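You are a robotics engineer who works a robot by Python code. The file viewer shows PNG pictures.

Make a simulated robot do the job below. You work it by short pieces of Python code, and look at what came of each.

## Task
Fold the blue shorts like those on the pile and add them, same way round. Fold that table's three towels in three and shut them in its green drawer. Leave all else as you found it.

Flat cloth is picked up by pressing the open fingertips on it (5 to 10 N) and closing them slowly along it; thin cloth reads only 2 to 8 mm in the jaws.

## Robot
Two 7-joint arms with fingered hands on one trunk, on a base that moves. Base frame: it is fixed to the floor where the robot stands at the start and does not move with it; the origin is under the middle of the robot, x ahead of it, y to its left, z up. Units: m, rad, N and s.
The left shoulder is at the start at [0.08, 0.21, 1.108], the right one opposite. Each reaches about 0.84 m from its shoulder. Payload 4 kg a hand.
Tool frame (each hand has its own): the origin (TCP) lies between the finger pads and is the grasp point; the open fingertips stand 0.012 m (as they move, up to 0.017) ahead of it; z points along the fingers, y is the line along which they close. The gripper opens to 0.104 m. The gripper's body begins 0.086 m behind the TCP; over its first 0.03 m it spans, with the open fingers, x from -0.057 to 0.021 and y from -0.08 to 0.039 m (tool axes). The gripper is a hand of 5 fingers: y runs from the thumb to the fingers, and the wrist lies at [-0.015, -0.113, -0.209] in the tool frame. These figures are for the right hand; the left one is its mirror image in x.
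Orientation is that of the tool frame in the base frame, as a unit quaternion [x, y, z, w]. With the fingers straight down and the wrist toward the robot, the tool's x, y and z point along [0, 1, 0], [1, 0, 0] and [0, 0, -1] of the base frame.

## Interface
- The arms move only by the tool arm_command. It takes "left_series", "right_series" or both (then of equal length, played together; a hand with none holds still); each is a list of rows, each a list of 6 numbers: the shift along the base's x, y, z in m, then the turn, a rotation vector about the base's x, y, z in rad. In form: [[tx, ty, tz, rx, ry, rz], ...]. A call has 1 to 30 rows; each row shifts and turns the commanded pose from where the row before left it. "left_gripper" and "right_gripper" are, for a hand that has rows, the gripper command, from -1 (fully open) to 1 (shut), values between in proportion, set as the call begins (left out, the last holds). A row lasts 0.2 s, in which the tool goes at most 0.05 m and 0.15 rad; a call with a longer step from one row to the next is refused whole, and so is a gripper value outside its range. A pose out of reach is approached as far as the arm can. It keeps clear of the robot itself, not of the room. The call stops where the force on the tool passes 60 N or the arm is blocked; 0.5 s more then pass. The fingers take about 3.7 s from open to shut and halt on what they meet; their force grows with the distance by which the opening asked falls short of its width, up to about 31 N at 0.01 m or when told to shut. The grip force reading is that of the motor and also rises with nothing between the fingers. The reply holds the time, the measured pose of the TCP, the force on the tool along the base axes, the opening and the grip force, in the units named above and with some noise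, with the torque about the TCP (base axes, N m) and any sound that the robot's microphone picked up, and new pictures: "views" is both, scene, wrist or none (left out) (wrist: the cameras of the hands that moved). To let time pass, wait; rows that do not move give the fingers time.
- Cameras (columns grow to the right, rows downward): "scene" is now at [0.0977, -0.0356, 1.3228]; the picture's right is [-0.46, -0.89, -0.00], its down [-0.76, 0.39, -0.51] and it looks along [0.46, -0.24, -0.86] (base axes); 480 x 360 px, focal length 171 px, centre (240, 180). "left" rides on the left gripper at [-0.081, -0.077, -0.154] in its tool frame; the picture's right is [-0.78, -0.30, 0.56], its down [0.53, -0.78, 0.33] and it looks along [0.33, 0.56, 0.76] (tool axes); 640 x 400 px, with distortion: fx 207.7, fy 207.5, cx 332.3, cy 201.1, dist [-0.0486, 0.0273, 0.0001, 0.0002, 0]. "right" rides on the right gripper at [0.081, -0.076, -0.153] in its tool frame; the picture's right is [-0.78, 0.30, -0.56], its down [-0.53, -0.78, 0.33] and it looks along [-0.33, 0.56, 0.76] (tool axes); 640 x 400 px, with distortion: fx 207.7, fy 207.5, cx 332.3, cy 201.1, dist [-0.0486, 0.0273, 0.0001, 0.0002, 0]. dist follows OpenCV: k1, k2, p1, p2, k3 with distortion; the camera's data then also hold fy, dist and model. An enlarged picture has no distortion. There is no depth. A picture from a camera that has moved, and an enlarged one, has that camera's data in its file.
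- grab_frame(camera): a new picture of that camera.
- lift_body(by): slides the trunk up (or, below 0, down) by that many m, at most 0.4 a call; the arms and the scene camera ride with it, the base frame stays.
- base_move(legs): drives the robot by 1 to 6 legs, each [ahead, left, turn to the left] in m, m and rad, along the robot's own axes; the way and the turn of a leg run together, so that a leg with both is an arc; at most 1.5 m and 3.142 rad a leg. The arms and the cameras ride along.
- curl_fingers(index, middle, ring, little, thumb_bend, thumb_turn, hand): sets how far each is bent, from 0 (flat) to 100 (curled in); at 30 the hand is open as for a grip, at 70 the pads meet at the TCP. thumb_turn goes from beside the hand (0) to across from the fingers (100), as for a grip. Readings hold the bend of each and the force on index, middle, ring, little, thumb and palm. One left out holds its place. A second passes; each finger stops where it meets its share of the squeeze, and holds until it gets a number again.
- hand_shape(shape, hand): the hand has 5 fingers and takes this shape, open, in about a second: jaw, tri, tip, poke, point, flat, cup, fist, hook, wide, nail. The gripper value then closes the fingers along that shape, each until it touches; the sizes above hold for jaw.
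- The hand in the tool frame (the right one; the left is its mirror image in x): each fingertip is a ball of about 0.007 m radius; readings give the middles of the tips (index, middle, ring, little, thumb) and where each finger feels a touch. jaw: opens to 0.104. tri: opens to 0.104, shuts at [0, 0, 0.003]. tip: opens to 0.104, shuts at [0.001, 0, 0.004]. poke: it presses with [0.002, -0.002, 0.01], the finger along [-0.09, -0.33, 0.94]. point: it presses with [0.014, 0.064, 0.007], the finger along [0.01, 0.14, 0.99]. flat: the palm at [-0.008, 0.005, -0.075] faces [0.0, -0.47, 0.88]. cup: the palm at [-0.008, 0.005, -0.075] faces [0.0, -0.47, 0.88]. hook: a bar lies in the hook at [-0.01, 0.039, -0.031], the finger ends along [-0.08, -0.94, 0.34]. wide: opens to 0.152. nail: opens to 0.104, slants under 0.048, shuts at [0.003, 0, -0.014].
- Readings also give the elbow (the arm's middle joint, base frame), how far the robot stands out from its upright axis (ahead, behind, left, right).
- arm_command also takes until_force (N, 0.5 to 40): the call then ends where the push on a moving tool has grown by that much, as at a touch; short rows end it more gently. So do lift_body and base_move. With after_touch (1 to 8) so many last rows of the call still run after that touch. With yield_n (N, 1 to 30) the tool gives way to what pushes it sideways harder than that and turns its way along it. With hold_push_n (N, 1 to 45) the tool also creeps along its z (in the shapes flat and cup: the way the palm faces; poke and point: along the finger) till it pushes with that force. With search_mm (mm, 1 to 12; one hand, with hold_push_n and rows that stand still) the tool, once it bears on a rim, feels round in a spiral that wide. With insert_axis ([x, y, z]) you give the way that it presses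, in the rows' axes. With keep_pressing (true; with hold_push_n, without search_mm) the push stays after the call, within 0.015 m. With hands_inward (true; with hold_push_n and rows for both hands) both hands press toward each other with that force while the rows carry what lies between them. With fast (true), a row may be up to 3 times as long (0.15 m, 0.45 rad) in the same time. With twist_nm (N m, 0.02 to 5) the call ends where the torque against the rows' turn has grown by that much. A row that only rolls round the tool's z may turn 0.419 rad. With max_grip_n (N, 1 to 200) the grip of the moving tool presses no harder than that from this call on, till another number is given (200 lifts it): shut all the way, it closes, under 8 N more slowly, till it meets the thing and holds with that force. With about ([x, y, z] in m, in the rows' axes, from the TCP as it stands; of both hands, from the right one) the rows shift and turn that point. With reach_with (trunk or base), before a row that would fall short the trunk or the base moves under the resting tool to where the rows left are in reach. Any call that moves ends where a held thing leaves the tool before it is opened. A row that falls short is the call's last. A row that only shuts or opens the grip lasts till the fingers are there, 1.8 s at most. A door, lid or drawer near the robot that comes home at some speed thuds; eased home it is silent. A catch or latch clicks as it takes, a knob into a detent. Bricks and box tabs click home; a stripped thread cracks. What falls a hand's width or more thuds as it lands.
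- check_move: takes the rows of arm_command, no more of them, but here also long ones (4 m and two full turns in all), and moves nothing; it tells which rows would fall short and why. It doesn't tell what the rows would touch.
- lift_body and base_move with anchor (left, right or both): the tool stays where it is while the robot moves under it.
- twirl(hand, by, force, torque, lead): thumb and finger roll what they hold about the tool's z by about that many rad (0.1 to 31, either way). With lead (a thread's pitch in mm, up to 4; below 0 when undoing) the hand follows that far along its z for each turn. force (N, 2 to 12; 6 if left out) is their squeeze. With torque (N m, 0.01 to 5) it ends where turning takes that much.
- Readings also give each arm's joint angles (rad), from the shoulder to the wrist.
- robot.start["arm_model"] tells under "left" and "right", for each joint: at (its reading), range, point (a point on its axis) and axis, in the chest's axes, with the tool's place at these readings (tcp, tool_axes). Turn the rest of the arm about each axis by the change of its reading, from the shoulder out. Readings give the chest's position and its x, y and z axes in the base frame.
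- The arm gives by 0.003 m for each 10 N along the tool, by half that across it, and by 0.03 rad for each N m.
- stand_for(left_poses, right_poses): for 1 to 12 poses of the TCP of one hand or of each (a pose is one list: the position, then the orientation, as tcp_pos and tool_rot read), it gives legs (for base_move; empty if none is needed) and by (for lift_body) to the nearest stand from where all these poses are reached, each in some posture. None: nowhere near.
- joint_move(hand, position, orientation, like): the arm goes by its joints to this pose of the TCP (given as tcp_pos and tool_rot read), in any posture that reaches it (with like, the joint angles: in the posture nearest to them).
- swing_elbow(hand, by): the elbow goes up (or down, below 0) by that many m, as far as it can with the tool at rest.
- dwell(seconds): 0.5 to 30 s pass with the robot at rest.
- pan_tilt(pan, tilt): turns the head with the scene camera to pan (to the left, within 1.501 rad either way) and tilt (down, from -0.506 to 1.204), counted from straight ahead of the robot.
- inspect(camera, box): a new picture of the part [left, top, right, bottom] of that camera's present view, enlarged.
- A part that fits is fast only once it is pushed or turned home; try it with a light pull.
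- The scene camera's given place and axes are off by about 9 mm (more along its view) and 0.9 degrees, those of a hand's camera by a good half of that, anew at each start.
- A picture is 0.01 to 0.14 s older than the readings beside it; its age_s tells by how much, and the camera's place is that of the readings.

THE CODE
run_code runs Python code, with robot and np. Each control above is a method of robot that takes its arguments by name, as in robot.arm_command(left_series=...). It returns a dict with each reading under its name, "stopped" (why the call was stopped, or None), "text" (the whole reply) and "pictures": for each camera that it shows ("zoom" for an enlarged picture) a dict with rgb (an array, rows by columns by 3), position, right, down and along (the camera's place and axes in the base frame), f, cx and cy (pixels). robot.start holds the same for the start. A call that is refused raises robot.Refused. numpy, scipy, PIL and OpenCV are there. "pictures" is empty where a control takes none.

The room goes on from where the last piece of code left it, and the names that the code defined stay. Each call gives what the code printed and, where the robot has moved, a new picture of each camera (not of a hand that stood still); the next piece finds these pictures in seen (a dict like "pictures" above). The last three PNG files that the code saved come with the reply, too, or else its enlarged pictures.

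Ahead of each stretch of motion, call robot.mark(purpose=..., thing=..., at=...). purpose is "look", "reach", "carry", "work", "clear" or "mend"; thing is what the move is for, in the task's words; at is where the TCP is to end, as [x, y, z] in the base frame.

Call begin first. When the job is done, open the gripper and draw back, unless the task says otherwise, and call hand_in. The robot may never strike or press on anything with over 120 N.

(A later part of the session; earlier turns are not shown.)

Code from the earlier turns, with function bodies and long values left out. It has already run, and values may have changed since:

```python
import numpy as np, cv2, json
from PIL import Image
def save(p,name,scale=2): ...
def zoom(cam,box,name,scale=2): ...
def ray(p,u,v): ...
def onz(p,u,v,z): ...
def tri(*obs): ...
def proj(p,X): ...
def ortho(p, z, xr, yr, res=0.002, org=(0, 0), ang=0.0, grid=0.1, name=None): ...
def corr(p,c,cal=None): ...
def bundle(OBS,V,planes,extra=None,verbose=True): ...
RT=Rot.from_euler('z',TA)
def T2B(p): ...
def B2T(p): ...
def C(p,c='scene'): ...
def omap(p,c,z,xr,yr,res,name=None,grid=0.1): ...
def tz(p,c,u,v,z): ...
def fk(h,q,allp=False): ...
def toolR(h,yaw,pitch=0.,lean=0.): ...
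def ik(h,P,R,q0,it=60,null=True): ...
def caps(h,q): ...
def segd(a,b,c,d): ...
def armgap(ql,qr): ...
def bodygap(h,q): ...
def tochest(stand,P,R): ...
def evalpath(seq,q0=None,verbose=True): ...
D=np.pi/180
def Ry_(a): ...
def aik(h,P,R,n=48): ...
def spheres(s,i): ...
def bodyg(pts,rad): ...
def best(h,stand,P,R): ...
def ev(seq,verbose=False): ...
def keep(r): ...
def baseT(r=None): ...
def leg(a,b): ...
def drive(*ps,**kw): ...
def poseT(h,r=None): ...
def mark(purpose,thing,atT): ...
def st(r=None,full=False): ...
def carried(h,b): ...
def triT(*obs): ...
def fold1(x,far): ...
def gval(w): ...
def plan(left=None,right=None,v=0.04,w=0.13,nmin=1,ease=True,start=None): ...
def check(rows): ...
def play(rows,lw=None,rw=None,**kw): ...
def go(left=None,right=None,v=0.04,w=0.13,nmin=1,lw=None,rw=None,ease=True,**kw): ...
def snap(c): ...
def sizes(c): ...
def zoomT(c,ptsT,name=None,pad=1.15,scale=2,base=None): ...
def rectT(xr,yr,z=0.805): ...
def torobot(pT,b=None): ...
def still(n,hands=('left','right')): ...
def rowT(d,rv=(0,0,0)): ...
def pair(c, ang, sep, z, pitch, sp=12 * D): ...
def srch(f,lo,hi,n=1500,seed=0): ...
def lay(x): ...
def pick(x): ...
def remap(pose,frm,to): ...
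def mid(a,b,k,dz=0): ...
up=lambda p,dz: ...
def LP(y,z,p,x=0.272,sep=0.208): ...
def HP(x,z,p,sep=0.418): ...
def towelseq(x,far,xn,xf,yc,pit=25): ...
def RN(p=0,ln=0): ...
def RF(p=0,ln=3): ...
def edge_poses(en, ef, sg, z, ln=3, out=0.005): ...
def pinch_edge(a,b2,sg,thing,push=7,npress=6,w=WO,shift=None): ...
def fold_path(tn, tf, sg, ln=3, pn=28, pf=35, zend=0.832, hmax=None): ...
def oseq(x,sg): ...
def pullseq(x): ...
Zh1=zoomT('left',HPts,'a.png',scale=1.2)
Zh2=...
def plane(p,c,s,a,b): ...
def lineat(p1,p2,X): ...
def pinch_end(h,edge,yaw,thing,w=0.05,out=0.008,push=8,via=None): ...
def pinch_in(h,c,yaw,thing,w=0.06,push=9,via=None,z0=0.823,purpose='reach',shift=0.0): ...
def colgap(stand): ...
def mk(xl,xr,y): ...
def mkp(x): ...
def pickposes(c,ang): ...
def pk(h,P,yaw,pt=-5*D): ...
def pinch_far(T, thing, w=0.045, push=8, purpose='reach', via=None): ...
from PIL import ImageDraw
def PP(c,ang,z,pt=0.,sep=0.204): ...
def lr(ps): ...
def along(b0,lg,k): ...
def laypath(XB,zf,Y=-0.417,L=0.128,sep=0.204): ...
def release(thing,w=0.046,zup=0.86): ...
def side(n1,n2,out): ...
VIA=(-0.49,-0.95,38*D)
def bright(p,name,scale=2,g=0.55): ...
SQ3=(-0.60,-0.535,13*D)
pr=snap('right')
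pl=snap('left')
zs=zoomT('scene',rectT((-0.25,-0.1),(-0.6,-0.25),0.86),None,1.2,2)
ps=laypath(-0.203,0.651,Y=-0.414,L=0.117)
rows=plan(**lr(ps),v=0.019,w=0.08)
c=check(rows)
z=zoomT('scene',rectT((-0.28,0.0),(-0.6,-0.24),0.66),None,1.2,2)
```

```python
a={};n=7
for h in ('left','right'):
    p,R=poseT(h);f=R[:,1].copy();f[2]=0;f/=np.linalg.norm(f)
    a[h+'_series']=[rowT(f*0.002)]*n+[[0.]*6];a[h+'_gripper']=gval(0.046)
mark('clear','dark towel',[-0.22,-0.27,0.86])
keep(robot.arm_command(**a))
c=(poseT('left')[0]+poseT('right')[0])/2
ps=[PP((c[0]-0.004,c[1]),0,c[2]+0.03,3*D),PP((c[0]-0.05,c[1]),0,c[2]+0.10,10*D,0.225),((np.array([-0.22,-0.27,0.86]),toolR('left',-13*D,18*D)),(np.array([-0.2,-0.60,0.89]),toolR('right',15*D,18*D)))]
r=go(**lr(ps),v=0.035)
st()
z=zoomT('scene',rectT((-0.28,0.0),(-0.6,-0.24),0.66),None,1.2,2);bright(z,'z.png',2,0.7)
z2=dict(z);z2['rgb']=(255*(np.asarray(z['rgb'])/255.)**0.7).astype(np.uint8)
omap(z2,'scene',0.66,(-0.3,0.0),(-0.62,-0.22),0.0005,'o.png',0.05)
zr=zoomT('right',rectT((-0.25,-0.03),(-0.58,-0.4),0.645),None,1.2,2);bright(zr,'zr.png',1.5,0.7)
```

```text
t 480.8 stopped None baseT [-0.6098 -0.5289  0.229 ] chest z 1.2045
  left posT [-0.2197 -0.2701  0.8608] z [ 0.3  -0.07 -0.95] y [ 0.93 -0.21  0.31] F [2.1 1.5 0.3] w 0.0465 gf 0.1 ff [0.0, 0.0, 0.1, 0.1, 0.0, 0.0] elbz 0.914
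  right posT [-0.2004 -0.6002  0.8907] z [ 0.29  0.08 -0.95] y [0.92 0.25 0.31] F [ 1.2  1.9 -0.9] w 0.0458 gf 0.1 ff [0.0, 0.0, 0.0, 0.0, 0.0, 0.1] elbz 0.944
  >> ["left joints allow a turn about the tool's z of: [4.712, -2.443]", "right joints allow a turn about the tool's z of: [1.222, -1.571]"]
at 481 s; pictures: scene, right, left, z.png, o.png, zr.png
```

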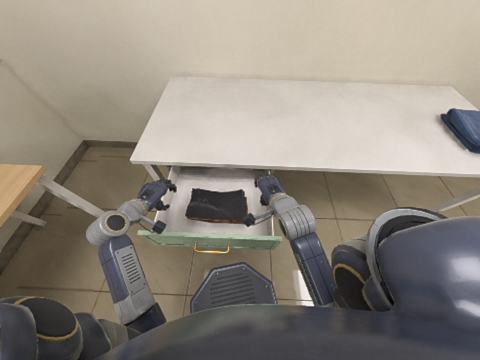

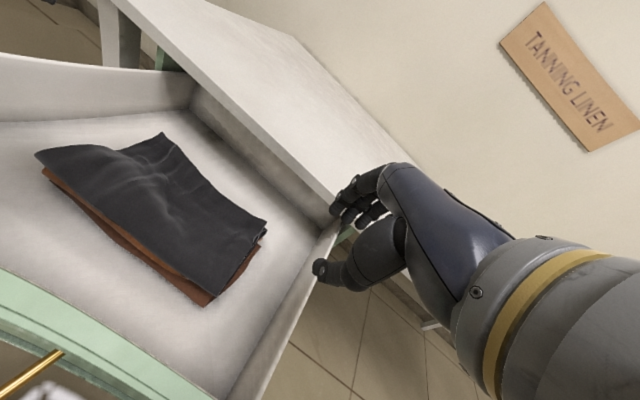

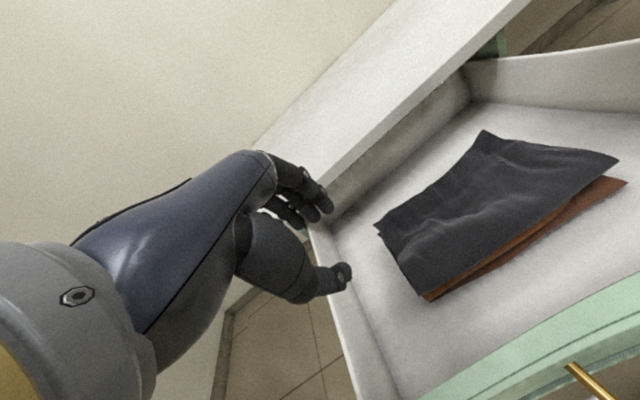

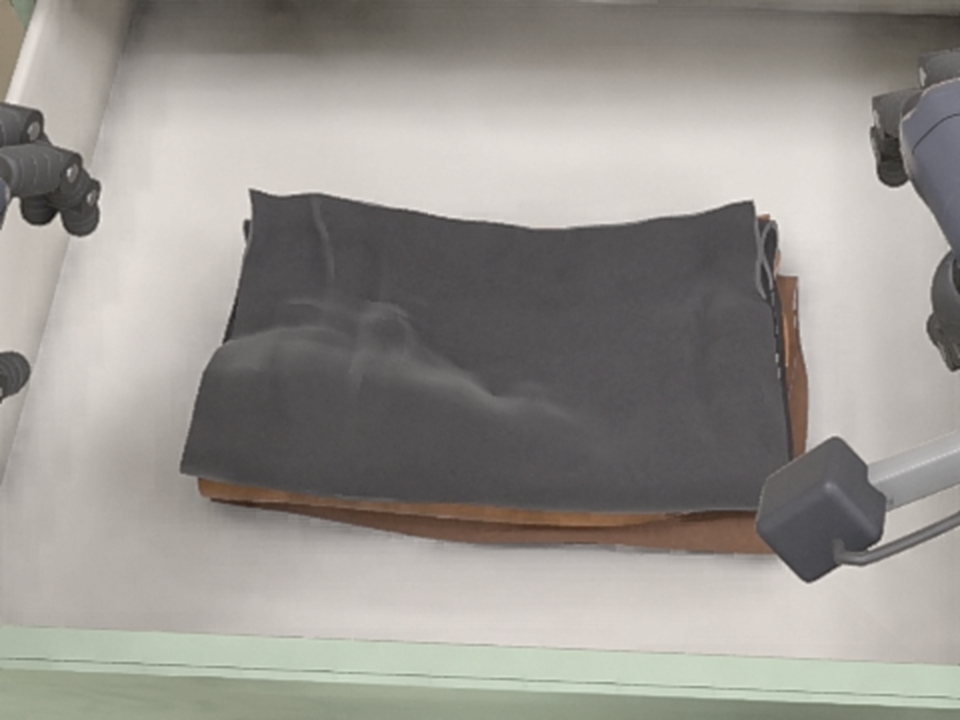

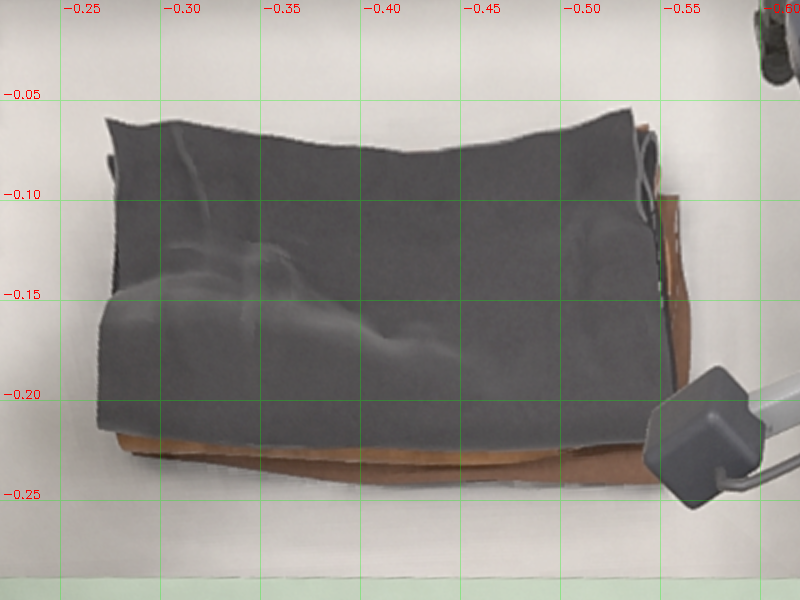

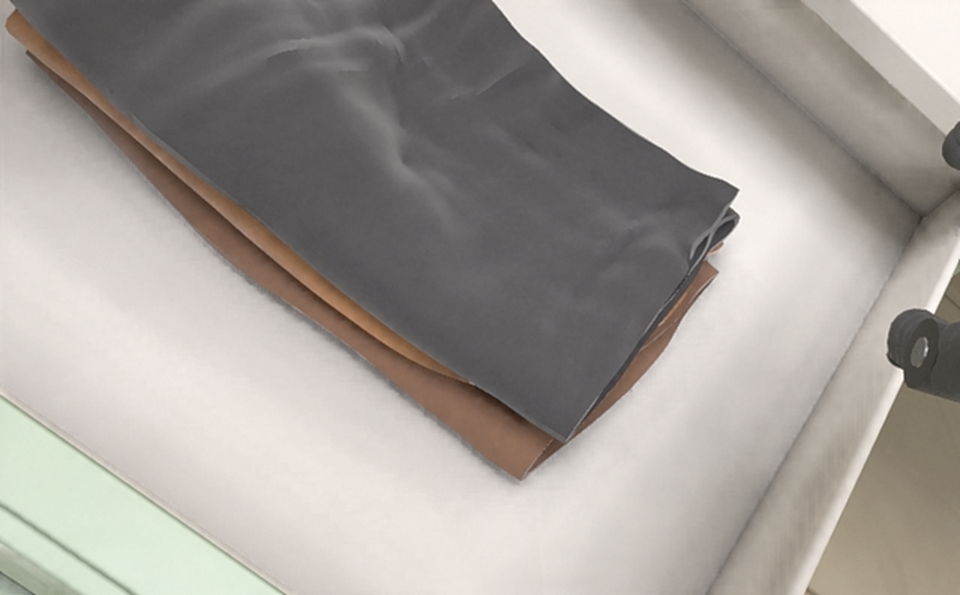

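```python
pr=snap('right');pl=snap('left')
print('ridge',triT((z,'scene',2,222,345),(pr,'right',1,118,151)))
print('far left',triT((z,'scene',2,250,189),(pr,'right',1,162,132),(pl,'left',1,373,224)))
print('far right',triT((z,'scene',2,752,202),(pr,'right',1,267,222),(pl,'left',1,483,129)))
print('near left',triT((z,'scene',2,181,470),(pr,'right',1,34,154),(pl,'left',1,420,296)))
zl=zoomT('left',rectT((-0.24,-0.04),(-0.42,-0.26),0.66),None,1.2,2);bright(zl,'zl.png',1.5,0.6)
zr=zoomT('right',rectT((-0.24,-0.04),(-0.42,-0.26),0.66),None,1.2,2);bright(zr,'zr.png',1.5,0.6)
S=(*baseT(),1.204)
Rp=toolR('left',-8*D,38*D)
way=[((-0.32,-0.245,0.85),toolR('left',-12*D,25*D)),((-0.385,-0.24,0.80),toolR('left',-10*D,32*D)),((-0.385,-0.26,0.715),Rp),((-0.36,-0.275,0.695),Rp),((-0.18,-0.275,0.695),Rp),((-0.005,-0.275,0.695),Rp)]
ev([(S,(np.array(p),R),None) for p,R in way],True)
rows=plan(left=way,v=0.04);c=check(rows)
```

```text
ridge (array([-0.1413, -0.2746,  0.6547]), array([0.004, 0.004]))
far left (array([-0.0788, -0.286 ,  0.6947]), array([0.0018, 0.0009, 0.0012]))
far right (array([-0.0742, -0.5352,  0.6945]), array([0.001 , 0.001 , 0.0006]))
near left (array([-0.2218, -0.279 ,  0.6846]), array([0.0018, 0.0012, 0.0017]))
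d0.254 m0.00 ph1.8 ez1.14 bg0.11 [ 1.8  1.3 -2.6  2.1 -1.1 -0.3  1.9] gap 1.000
d0.310 m-0.47 ph2.0 ez1.10 bg0.08 [ 2.3  1.2 -2.8  1.9 -2.9 -0.4 -3. ] gap 1.000
d0.405 m-0.61 ph0.7 ez0.97 bg-0.08 [-2.5  0.6 -2.9  1.5  1.7 -1.2 -2.1] gap 1.000
d0.421 m-0.36 ph2.0 ez1.01 bg0.05 [ 2.2  0.8 -2.9  1.5 -2.6 -0.7  3. ] gap 1.000
d0.461 m0.23 ph1.1 ez0.96 bg0.10 [ 1.5  0.6 -2.3  1.3 -2.1 -0.4  2.7] gap 1.000
d0.555 m0.35 ph0.2 ez0.92 bg0.06 [ 0.2  0.4 -0.4  0.7  2.5 -0.4 -2.4] gap 1.000
check: 18 rows; every row is in reach
left fingertips at the last pose, as now bent (base frame): [[0.414, -0.317, 0.71], [0.419, -0.301, 0.71], [0.422, -0.284, 0.713], [0.421, -0.268, 0.724], [0.37, -0.296, 0.673]]
at 481 s; pictures: scene, zl.png, zr.png
```

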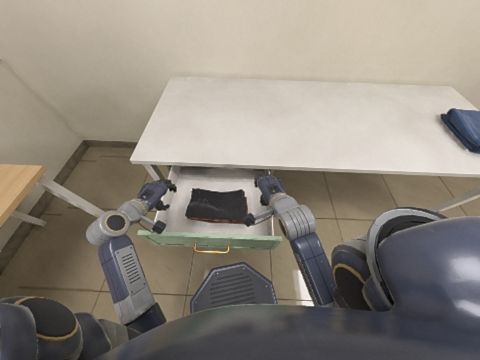

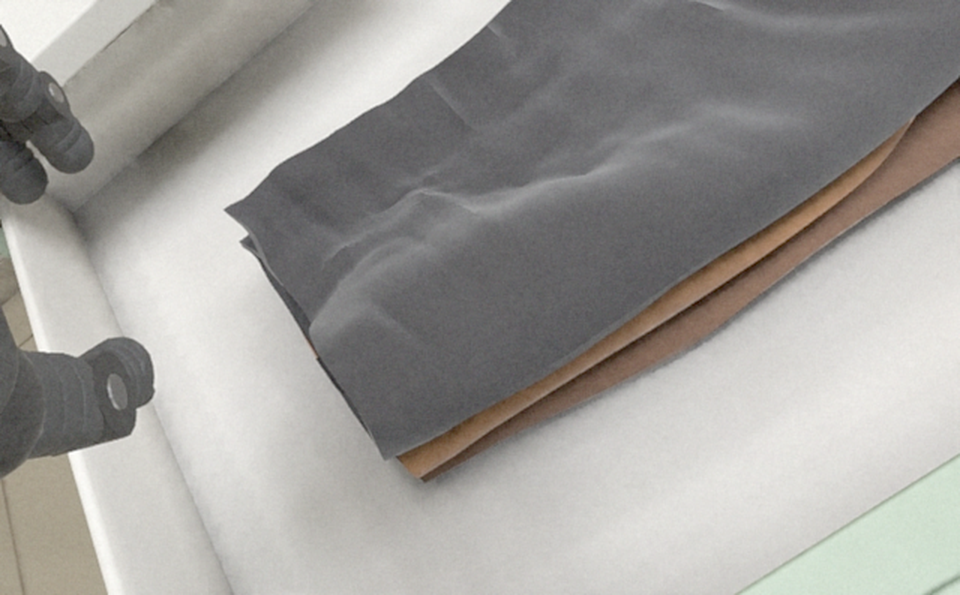

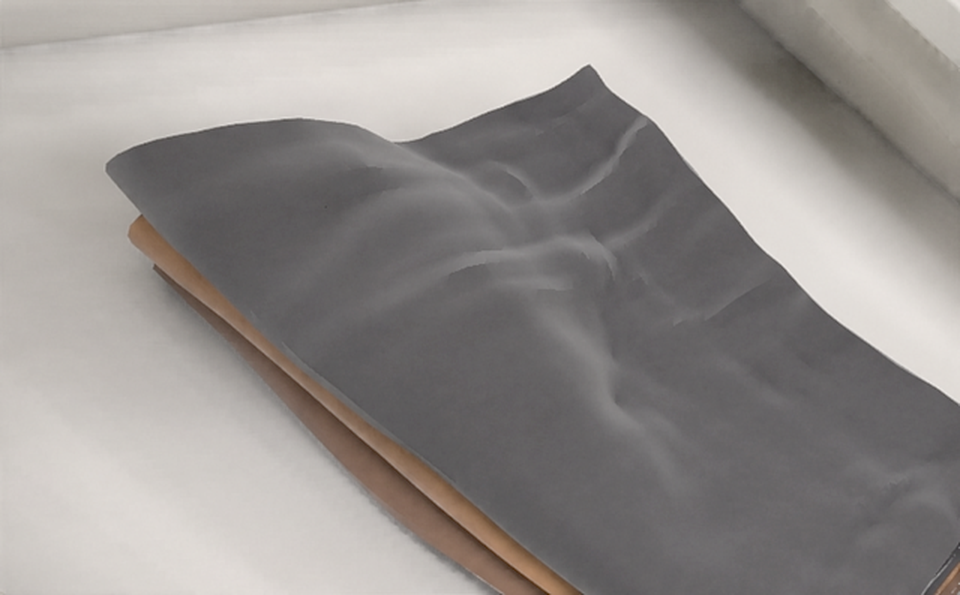

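```python
b0=baseT();out=[]
for h in ('left','right'):
  RH_=toolR(h,0,45*D,0)
  for X in np.arange(-0.76,-0.28,0.04):
    for Y in np.arange(-0.92,-0.1,0.04):
      for psi in (-30,-15,0,13,25,40,55,68):
        for zc in (1.1,1.15,1.204):
            s=(X,Y,psi*D,zc)
            if colgap(s)<0.06: continue
            A=[]
            for x_,z_ in ((-0.018,0.673),(-0.41,0.715),(-0.365,0.673),(-0.2,0.673)):
                a=best(h,s,np.array([x_,-0.42,z_]),RH_)
                if a is None or a['mar']<0.2 or a['bg']<0.02 or a['d']>0.585: A=None;break
                A.append(a)
            if A: out.append((np.hypot(X-b0[0],Y-b0[1])+0.2*abs(psi*D-b0[2])+0.5*abs(zc-1.204),h=='left',X,Y,psi,zc,min(a['mar'] for a in A),max(a['d'] for a in A),min(a['bg'] for a in A),max(a['ph'] for a in A)))
out=np.array(out);print(np.round(out[np.argsort(out[:,0])][:25],3))
```

```text
[[  0.444   1.     -0.6    -0.92   13.      1.1     0.211   0.565   0.04    1.668]
 [  0.548   1.     -0.76   -0.84  -30.      1.1     0.216   0.574   0.047   1.557]
 [  0.598   1.     -0.44   -0.84   68.      1.1     0.251   0.582   0.06    1.557]
 [  0.618   1.     -0.36   -0.84   68.      1.15    0.252   0.571   0.073   1.557]
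 [  0.619   1.     -0.4    -0.84   68.      1.1     0.231   0.558   0.076   1.668]
 [  0.625   1.     -0.44   -0.92   55.      1.1     0.208   0.584   0.084   1.834]
 [  0.643   1.     -0.36   -0.84   68.      1.1     0.211   0.537   0.087   1.723]
 [  0.644   1.     -0.32   -0.84   68.      1.15    0.216   0.553   0.085   1.557]
 [  0.653   1.     -0.4    -0.88   68.      1.1     0.299   0.58    0.071   1.779]
 [  0.66    1.     -0.32   -0.92   55.      1.15    0.232   0.563   0.081   1.06 ]
 [  0.674   1.     -0.32   -0.88   68.      1.15    0.313   0.574   0.065   1.06 ]
 [  0.675   1.     -0.36   -0.88   68.      1.1     0.284   0.559   0.085   1.889]
 [  0.699   1.     -0.32   -0.88   68.      1.1     0.231   0.54    0.096   1.945]
 [  0.708   1.     -0.36   -0.92   68.      1.1     0.281   0.583   0.078   1.945]
 [  0.73    1.     -0.32   -0.92   68.      1.1     0.261   0.565   0.091   2.   ]]
at 481 s; pictures: none, as the robot has not moved
```

```python
RH=toolR('left',0,45*D,0)
for s in [(-0.294,-0.859,67.5*D,1.159),(-0.27,-0.82,70*D,1.204),(-0.30,-0.80,75*D,1.204),(-0.31,-0.85,68*D,1.159)]:
    print(s,round(colgap(s),3),np.round(carried('left',s),3),np.round(carried('right',s),3))
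    ev([(s,(np.array([x_,-0.42,z_]),RH),None) for x_,z_ in ((-0.41,0.715),(-0.365,0.673),(-0.2,0.673),(-0.018,0.673))],True)
pl=snap('left');pr=snap('right');zs=zoomT('scene',rectT((-0.40,-0.32),(-0.52,-0.32),0.68),'z.png',1.3,2)
```

```text
(-0.294, -0.859, 1.1780972450961724, 1.159) 0.214 [-0.277 -0.391  0.861] [ 0.002 -0.568  0.891]
d0.514 m0.27 ph1.5 ez0.96 bg0.12 [ 1.6  0.8 -2.   1.   2.6 -1.4 -2.2] gap 1.000
d0.532 m0.34 ph1.0 ez0.90 bg0.10 [ 1.5  0.5 -1.6  0.8  2.2 -1.5 -2.2] gap 1.000
d0.516 m0.39 ph1.0 ez0.90 bg0.10 [ 1.2  0.5 -1.7  0.9  2.5 -1.  -2.2] gap 1.000
d0.558 m0.35 ph0.7 ez0.89 bg0.07 [ 0.2  0.5 -1.   0.6  2.5 -0.8 -2.3] gap 1.000
(-0.27, -0.82, 1.2217304763960306, 1.204) 0.179 [-0.274 -0.352  0.861] [ 0.013 -0.516  0.891]
d0.537 m0.29 ph1.6 ez0.99 bg0.12 [ 1.6  0.8 -2.   0.8  2.6 -1.5 -2.4] gap 1.000
d0.557 m0.31 ph0.6 ez0.92 bg0.08 [ 1.4  0.4 -1.   0.6  1.7 -1.7 -2.3] gap 1.000
d0.536 m0.71 ph0.4 ez0.91 bg0.06 [ 1.1  0.2 -1.2  0.8  1.9 -1.3 -2.2] gap 1.000
d0.570 m0.55 ph0.4 ez0.92 bg0.05 [-0.   0.4 -0.6  0.5  2.3 -0.9 -2.4] gap 1.000
(-0.3, -0.8, 1.3089969389957472, 1.204) 0.171 [-0.344 -0.334  0.861] [-0.044 -0.472  0.891]
d0.521 m0.27 ph0.6 ez0.92 bg0.07 [ 1.6  0.3 -1.3  0.9  1.7 -1.7 -2.1] gap 1.000
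d0.545 m0.36 ph0.4 ez0.91 bg0.07 [ 1.3  0.3 -1.   0.7  1.6 -1.7 -2.3] gap 1.000
d0.537 m0.77 ph0.4 ez0.91 bg0.06 [ 0.8  0.2 -1.1  0.8  2.  -1.2 -2.2] gap 1.000
d0.584 m0.43 ph0.4 ez0.93 bg0.04 [-0.3  0.5 -0.5  0.3  2.4 -0.9 -2.5] gap 1.000
(-0.31, -0.85, 1.1868238913561442, 1.159) 0.209 [-0.297 -0.382  0.861] [-0.016 -0.556  0.891]
d0.504 m0.26 ph1.5 ez0.96 bg0.12 [ 1.6  0.8 -2.   1.   2.6 -1.3 -2.2] gap 1.000
d0.524 m0.31 ph1.0 ez0.90 bg0.10 [ 1.6  0.5 -1.7  0.9  2.2 -1.4 -2.2] gap 1.000
d0.513 m0.35 ph1.0 ez0.90 bg0.10 [ 1.1  0.5 -1.8  1.   2.5 -1.  -2.2] gap 1.000
d0.560 m0.30 ph0.7 ez0.89 bg0.07 [ 0.1  0.5 -1.   0.6  2.6 -0.8 -2.3] gap 1.000
at 481 s; pictures: z.png
```

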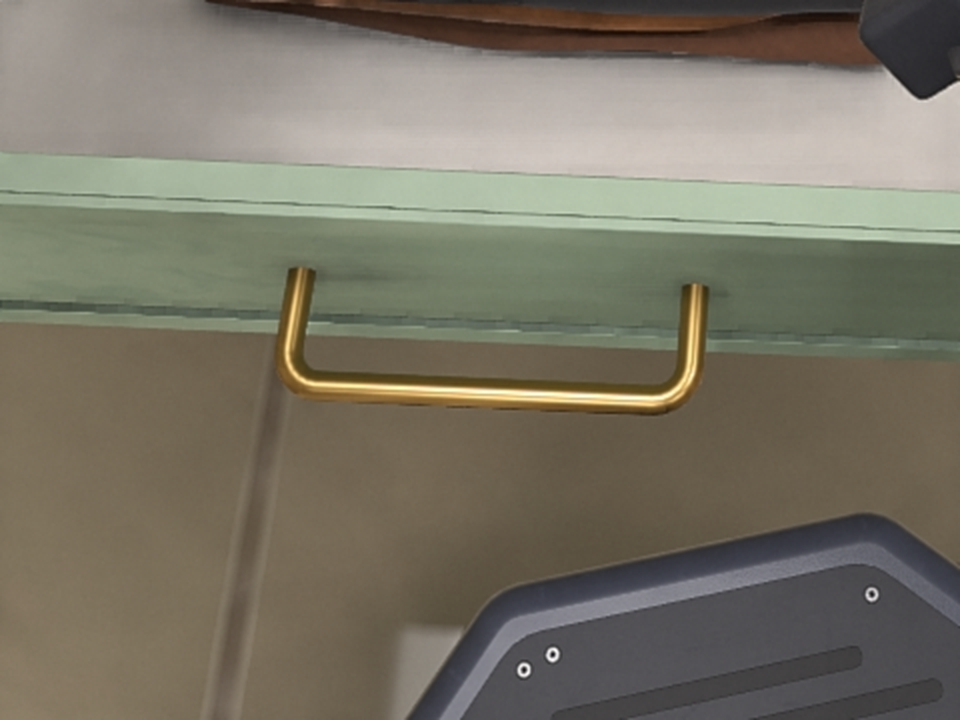

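```python
print(tz(zs,'scene',480/2,392/2,0.68))
SH=(-0.275,-0.822,70*D);b0=baseT();lg=leg(b0,np.array(SH))
print([round(colgap(along(b0,lg,k)),2) for k in np.linspace(0,1,6)],[np.round(carried('left',along(b0,lg,k)),2) for k in np.linspace(0,1,4)])
G=np.array([-0.370,-0.42,0.678]);pre=G-RH[:,2]*0.05
mark('reach','green drawer handle',pre)
drive(SH)
l0=poseT('left')
way=[mid(l0,(np.array([-0.405,-0.41,0.83]),RH),0.75,0.0),(np.array([-0.425,-0.418,0.775]),RH),(pre,RH)]
print([np.round(w_[0],3) for w_ in way],np.round(l0[0],3))
rows=plan(left=way,v=0.03,w=0.11);c=check(rows)
# fingertip clearance to the front panel on this way
Pp,Rr=plan.poses['left']
for p_,R_ in zip(Pp,Rr):
    tips=np.array([p_+R_@t for t in ([0,0.03,0.004],[0.043,0.03,-0.012],[0,-0.03,0.003],[0.02,0.05,-0.035])])
    d=np.hypot(np.maximum(np.maximum(-0.337-tips[:,0],tips[:,0]+0.319),0),np.maximum(tips[:,2]-0.77,0))-0.008
    print(np.round(p_,3),np.round(d.min(),3))
```

```text
[-0.3688 -0.414   0.68  ]
[np.float64(0.29), np.float64(0.23), np.float64(0.19), np.float64(0.17), np.float64(0.16), np.float64(0.18)] [array([-0.22, -0.27,  0.86]), array([-0.25, -0.29,  0.86]), array([-0.27, -0.32,  0.86]), array([-0.28, -0.35,  0.86])]
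legs [[ 0.058 -0.46   0.993]] -> [-0.2718 -0.8167  1.227 ] stopped None
[array([-0.374, -0.396,  0.838]), array([-0.425, -0.418,  0.775]), array([-0.405, -0.42 ,  0.713])] [-0.281 -0.356  0.861]
check: 13 rows; every row is in reach
left fingertips at the last pose, as now bent (base frame): [[-0.005, -0.387, 0.732], [-0.002, -0.37, 0.732], [-0.002, -0.353, 0.735], [-0.006, -0.337, 0.744], [-0.047, -0.373, 0.689]]
[-0.281 -0.356  0.861] 0.073
[-0.287 -0.358  0.861] 0.071
[-0.3   -0.364  0.86 ] 0.067
[-0.313 -0.37   0.857] 0.064
[-0.327 -0.376  0.854] 0.06
[-0.341 -0.382  0.85 ] 0.059
[-0.356 -0.389  0.845] 0.061
[-0.372 -0.395  0.839] 0.066
[-0.39  -0.403  0.827] 0.071
[-0.412 -0.412  0.805] 0.064
[-0.425 -0.418  0.779] 0.061
[-0.423 -0.419  0.755] 0.054
[-0.414 -0.42   0.728] 0.045
[-0.405 -0.42   0.713] 0.036
at 484 s; pictures: scene, right, left
```

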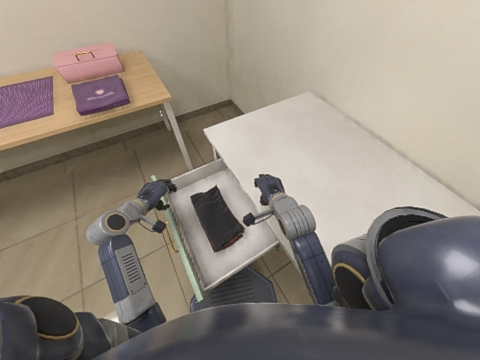

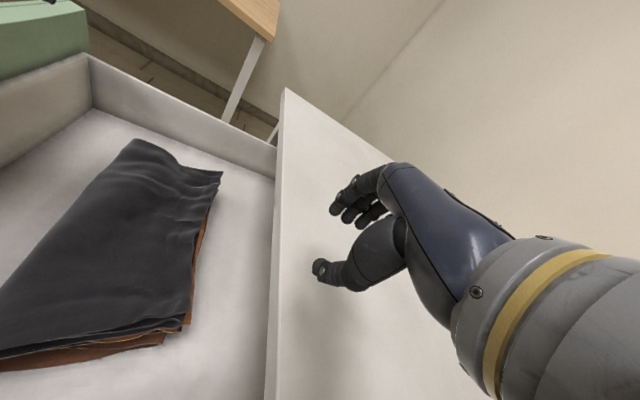

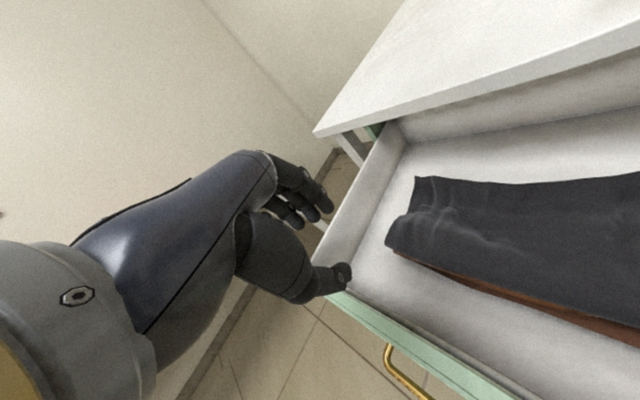

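```python
mark('reach','green drawer handle',G)
r=play(rows,lw=0.032)
st(full=True)
zl=zoom('left',[250,150,450,330],'zl.png',1.4)
pl=snap('left')
im=Image.open('zl.png');d=ImageDraw.Draw(im)
for y in np.linspace(-0.47,-0.36,6):
    u,v=proj(corr(zl,'left'),T2B(np.array([[-0.372,y,0.68]])))[0]*1.4;d.ellipse([u-3,v-3,u+3,v+3],fill=(255,0,0))
im.save('zl.png')
```

```text
t 487.0 stopped None baseT [-0.2715 -0.8168  1.227 ] chest z 1.2044
  left posT [-0.4051 -0.4204  0.713 ] z [ 0.71  0.   -0.71] y [ 0.71 -0.    0.71] F [-2.4  0.5  0.4] w 0.032 gf 0.0 ff [0.0, 0.0, 0.0, 0.0, 0.1, 0.0] elbz 0.914
     q [1.421, 0.309, -0.768, 0.81, 1.45, -1.887, -2.189] bend [58.0, 58.0, 57.0, 58.0, 57.0, 100.0] tips [[-0.0055, 0.0222, 0.0036], [0.0114, 0.0239, 0.0046], [0.028, 0.0241, 0.0], [0.0434, 0.0261, -0.012], [-0.0005, -0.0244, 0.0035]]
  right posT [ 0.0073 -0.5168  0.8903] z [ 0.09  0.29 -0.95] y [0.29 0.91 0.31] F [ 0.2 -0.6  0.5] w 0.0458 gf 0.1 ff [0.0, 0.0, 0.1, 0.0, 0.0, 0.0] elbz 0.944
     q [-0.12, -0.457, -0.061, 2.339, -0.162, -0.934, 0.159] bend [52.0, 53.0, 52.0, 52.0, 52.0, 100.0] tips [[0.0057, 0.03, 0.0046], [-0.0107, 0.0304, 0.0037], [-0.0272, 0.0305, -0.0001], [-0.0422, 0.0328, -0.0126], [0.0003, -0.0314, 0.003]]
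  >> ["left joints allow a turn about the tool's z of: [1.047, -3.491]"]
at 487 s; pictures: scene, left, zl.png
```

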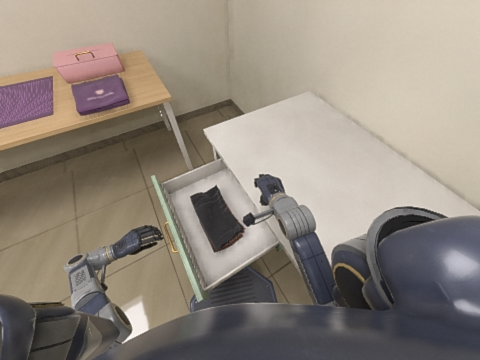

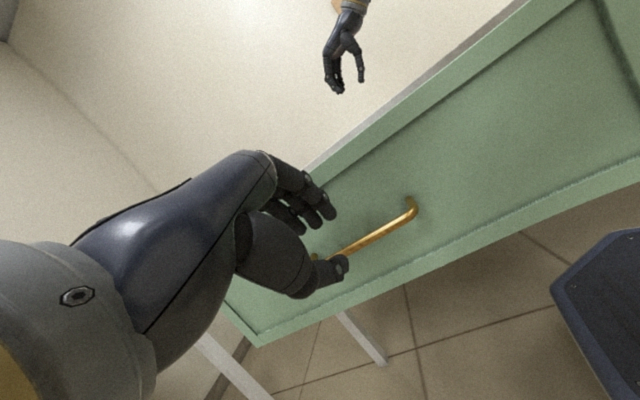

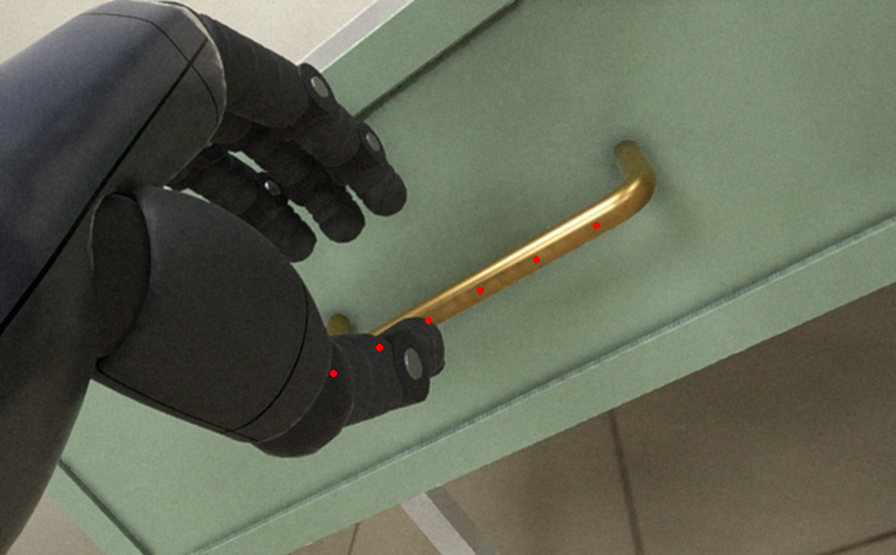

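```python
G=np.array([-0.3675,-0.42,0.6785])
mark('reach','green drawer handle',G)
r=go(left=[(G,RH)],v=0.016,nmin=4)
print(np.round(poseT('left')[0],4),r['left_ft_force'],r['left_finger forces'],r['stopped'])
mark('work','green drawer, shut it',[-0.02,-0.42,0.6785])
r=keep(robot.arm_command(**still(3,('left',)),left_gripper=1))
print('grip',r['left_grip_width'],r['left_grip_force'],r['left_finger forces'],r['left_ft_force'])
steps=[0.005,0.012,0.02]+[0.026]*9+[0.022,0.016,0.010,0.006]
rows={'left_series':[rowT((d,0,0)) for d in steps]};print(sum(steps));c=check(rows)
if 'every row is in reach' in c['text'] and r['left_grip_width']>0.003:
    r=keep(robot.arm_command(**rows))
    print(np.round(poseT('left')[0],4),np.round(RT.inv().apply(r['left_ft_force']),1),r['stopped'])
    if not r['stopped']:
        r=keep(robot.arm_command(left_series=[rowT((0.004,0,0))]*4+[rowT((0.0025,0,0))]*6,until_force=9))
st(full=True)
```

```text
[-0.3667 -0.4201  0.6789] [-1.4, 1.4, -0.8] [0.1, 0.0, 0.0, 0.0, 0.0, 0.0] None
grip 0.0021 31.0 [12.4, 3.9, 3.3, 4.9, 26.9, 0.0] [2.3, 2.8, -4.8]
0.325
check: 16 rows; every row is in reach
left fingertips at the last pose, as now bent (base frame): [[0.332, -0.446, 0.68], [0.335, -0.429, 0.68], [0.338, -0.413, 0.682], [0.331, -0.397, 0.69], [0.324, -0.44, 0.671]]
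t 490.4 stopped None baseT [-0.2715 -0.8168  1.227 ] chest z 1.2043
  left posT [-0.3649 -0.4203  0.6747] z [ 0.7   0.01 -0.71] y [ 0.71 -0.01  0.7 ] F [ 1.8  3.2 -4.8] w 0.0021 gf 31.0 ff [12.4, 3.9, 3.3, 4.9, 26.9, 0.0] elbz 0.913
     q [1.281, 0.297, -0.77, 0.677, 1.494, -1.756, -2.297] bend [71.0, 71.0, 71.0, 71.0, 67.0, 100.0] tips [[-0.0055, 0.0033, 0.0018], [0.0107, 0.0026, 0.002], [0.0267, 0.0052, 0.0002], [0.042, 0.0047, -0.0114], [-0.0014, -0.0088, 0.0019]]
  right posT [ 0.0075 -0.5166  0.8904] z [ 0.09  0.29 -0.95] y [0.29 0.91 0.3 ] F [0.2 0.  0.3] w 0.0458 gf 0.1 ff [0.0, 0.0, 0.0, 0.0, 0.0, 0.1] elbz 0.944
     q [-0.12, -0.459, -0.061, 2.34, -0.162, -0.934, 0.161] bend [52.0, 53.0, 52.0, 52.0, 52.0, 100.0] tips [[0.0057, 0.03, 0.0046], [-0.0107, 0.0304, 0.0037], [-0.0272, 0.0305, -0.0001], [-0.0422, 0.0328, -0.0126], [0.0003, -0.0314, 0.003]]
  >> ["left joints allow a turn about the tool's z of: [0.873, -3.491]"]
at 490 s; pictures: scene, left
```

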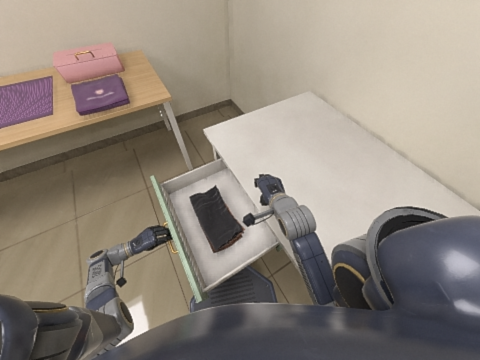

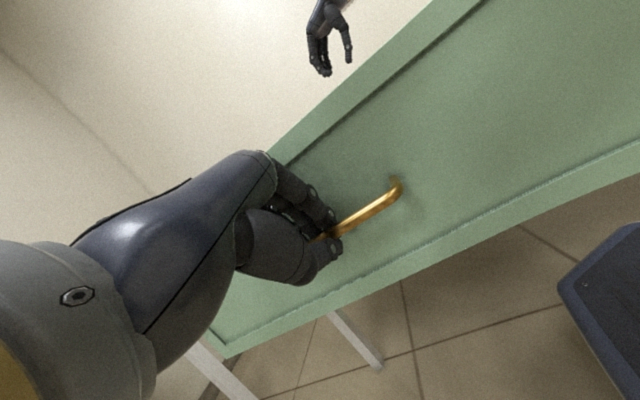

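```python
mark('work','green drawer, shut it',[-0.019,-0.42,0.675])
r=keep(robot.arm_command(**rows))
print(np.round(poseT('left')[0],4),np.round(RT.inv().apply(r['left_ft_force']),1),r['stopped'])
if not r['stopped']:
    r=keep(robot.arm_command(left_series=[rowT((0.004,0,0))]*4+[rowT((0.0025,0,0))]*6,until_force=9))
st(full=True)
```

```text
[-0.0413 -0.4211  0.674 ] [ -4.4   1.5 -12.9] None
t 495.7 stopped stopped in row 6 (left hand): the force on the tool changed by as much as was asked; the commanded pose now lies on the row's line, as far along as the tool got baseT [-0.2714 -0.8167  1.227 ] chest z 1.2046
  left posT [-0.019  -0.4213  0.6734] z [ 0.71  0.   -0.71] y [ 0.71 -0.02  0.71] F [  5.1   2.8 -11. ] w 0.0013 gf 31.3 ff [13.7, 3.9, 3.7, 4.9, 27.9, 0.0] elbz 0.922
     q [0.031, 0.398, -0.752, 0.538, 2.384, -0.902, -2.398] bend [72.0, 72.0, 71.0, 71.0, 67.0, 100.0] tips [[-0.0075, 0.0026, 0.0022], [0.0104, 0.0009, 0.0007], [0.0284, 0.0034, 0.0007], [0.0428, 0.004, -0.0118], [0.0004, -0.0082, 0.0009]]
  right posT [ 0.0096 -0.5168  0.8895] z [ 0.09  0.29 -0.95] y [0.29 0.91 0.3 ] F [ 0.7  0.3 -0.1] w 0.0458 gf 0.1 ff [0.0, 0.0, 0.0, 0.0, 0.0, 0.1] elbz 0.945
     q [-0.12, -0.464, -0.063, 2.342, -0.164, -0.929, 0.161] bend [52.0, 53.0, 52.0, 52.0, 52.0, 100.0] tips [[0.0057, 0.03, 0.0046], [-0.0107, 0.0304, 0.0037], [-0.0272, 0.0305, -0.0001], [-0.0422, 0.0328, -0.0126], [0.0003, -0.0314, 0.003]]
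  >> ["left joints allow a turn about the tool's z of: [1.047, -0.873]", "stopped in row 6 (left hand): the force on the tool changed by as much as was asked; the commanded pose now lies on the row's line, as far along as the tool got"]
at 496 s; pictures: scene, left
```

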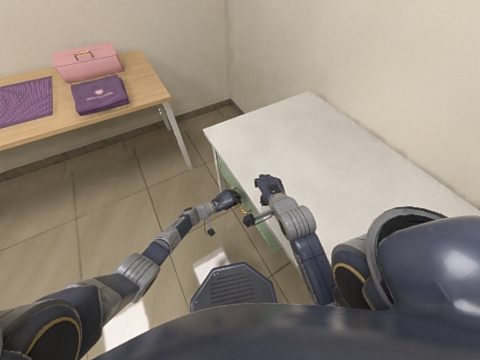

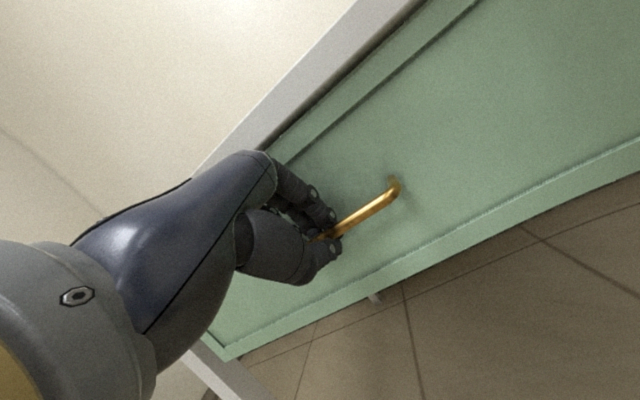

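```python
p0,R0=poseT('left')
END=np.array([-0.16,-0.40,0.80])
mark('clear','green drawer handle',END)
r=keep(robot.arm_command(left_series=[[0.]*6]*2+[rowT((-0.0012,0,0.0012))]*2,left_gripper=gval(0.03)))
print(r['left_grip_width'],r['left_finger forces'],r['left_ft_force'])
rows=plan(left=[(p0-R0[:,2]*0.035,R0),(np.array([-0.085,-0.418,0.735]),toolR('left',0,43*D)),(END,toolR('left',12*D,32*D))],v=0.024);c=check(rows)
if 'every row is in reach' in c['text']: r=play(rows)
st()
zs=zoomT('scene',rectT((-0.05,0.02),(-0.72,-0.12),0.7),'z.png',1.2,2)
pl=snap('left');save(pl,'l.png',1.5)
```

```text
0.0302 [0.0, 0.0, 0.0, 0.0, 0.0, 0.0] [-1.7, 2.7, -1.0]
check: 9 rows; every row is in reach
left fingertips at the last pose, as now bent (base frame): [[0.237, -0.404, 0.808], [0.237, -0.387, 0.808], [0.235, -0.37, 0.812], [0.23, -0.356, 0.823], [0.199, -0.4, 0.785]]
t 500.5 stopped None baseT [-0.2715 -0.8168  1.227 ] chest z 1.2046
  left posT [-0.1616 -0.3997  0.7994] z [ 0.52  0.11 -0.85] y [0.83 0.18 0.53] F [-0.7  0.6 -1.5] w 0.0302 gf 0.1 ff [0.0, 0.0, 0.1, 0.0, 0.1, 0.0] elbz 0.908
  right posT [ 0.0079 -0.517   0.8901] z [ 0.09  0.29 -0.95] y [0.29 0.91 0.31] F [ 0.6  0.5 -0.6] w 0.0458 gf 0.0 ff [0.1, 0.1, 0.1, 0.0, 0.1, 0.0] elbz 0.944
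  >> ["left joints allow a turn about the tool's z of: [4.712, -0.698]"]
at 500 s; pictures: scene, left, z.png, l.png
```

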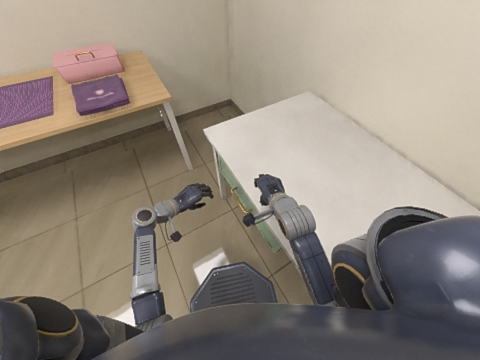

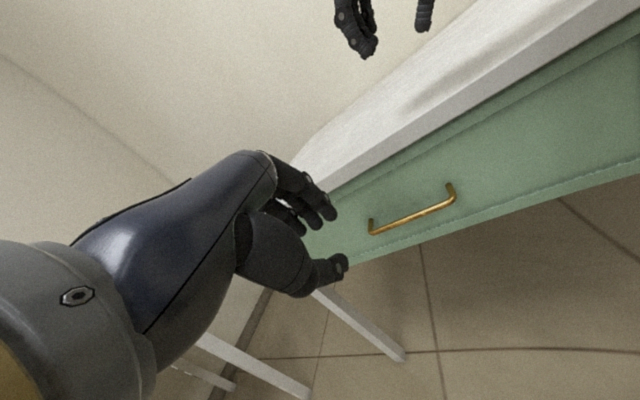

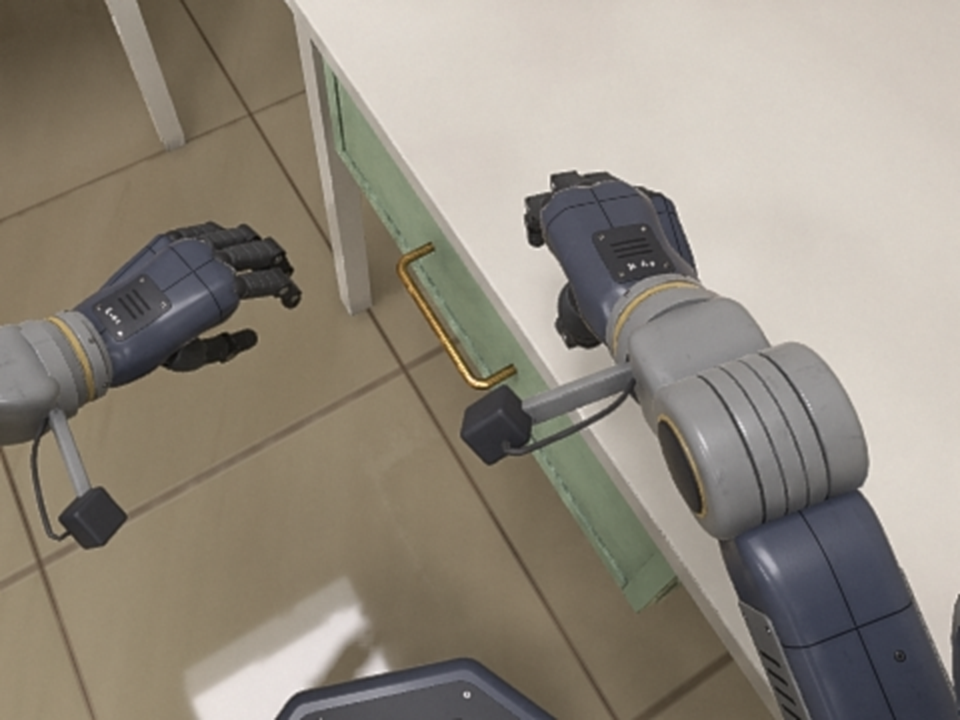

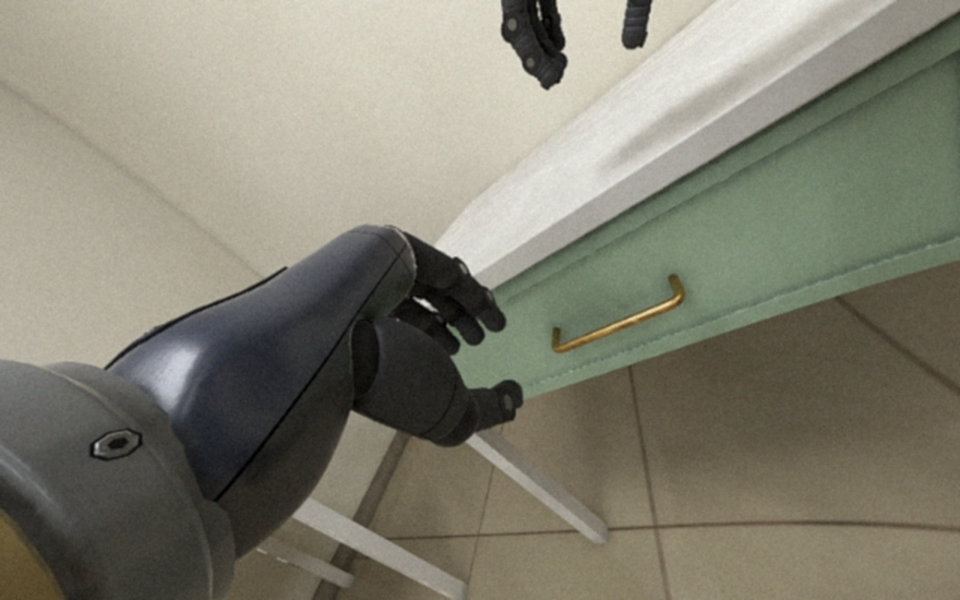

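```python
zl=zoom('left',[350,160,480,250],'zl.png',1.5)
f1,e1=triT((zs,'scene',2,514,371),(pl,'left',1.5,673,277));f2,e2=triT((zs,'scene',2,432,246),(pl,'left',1.5,556,330));print(f1,e1,f2,e2)
for nm,P_ in (('h1',Zh1),('h2',Zh2)):
    im=Image.fromarray(np.asarray(P_['rgb']).astype(np.uint8)).resize((960,int(397*1.5)),Image.LANCZOS);d=ImageDraw.Draw(im)
    for f_ in (f1,f2):
        for dx,col in ((0,(255,0,0)),(0.01,(0,0,255))):
            u,v=proj(corr(P_,'left'),T2B(np.array([f_+[dx,0,0]])))[0]*1.5;d.ellipse([u-3,v-3,u+3,v+3],fill=col)
    im.save(nm+'.png')
```

```text
[ 0.0063 -0.4901  0.6853] [0.001 0.001] [ 0.0079 -0.35    0.684 ] [0.0005 0.0005]
at 500 s; pictures: zl.png, h1.png, h2.png
```

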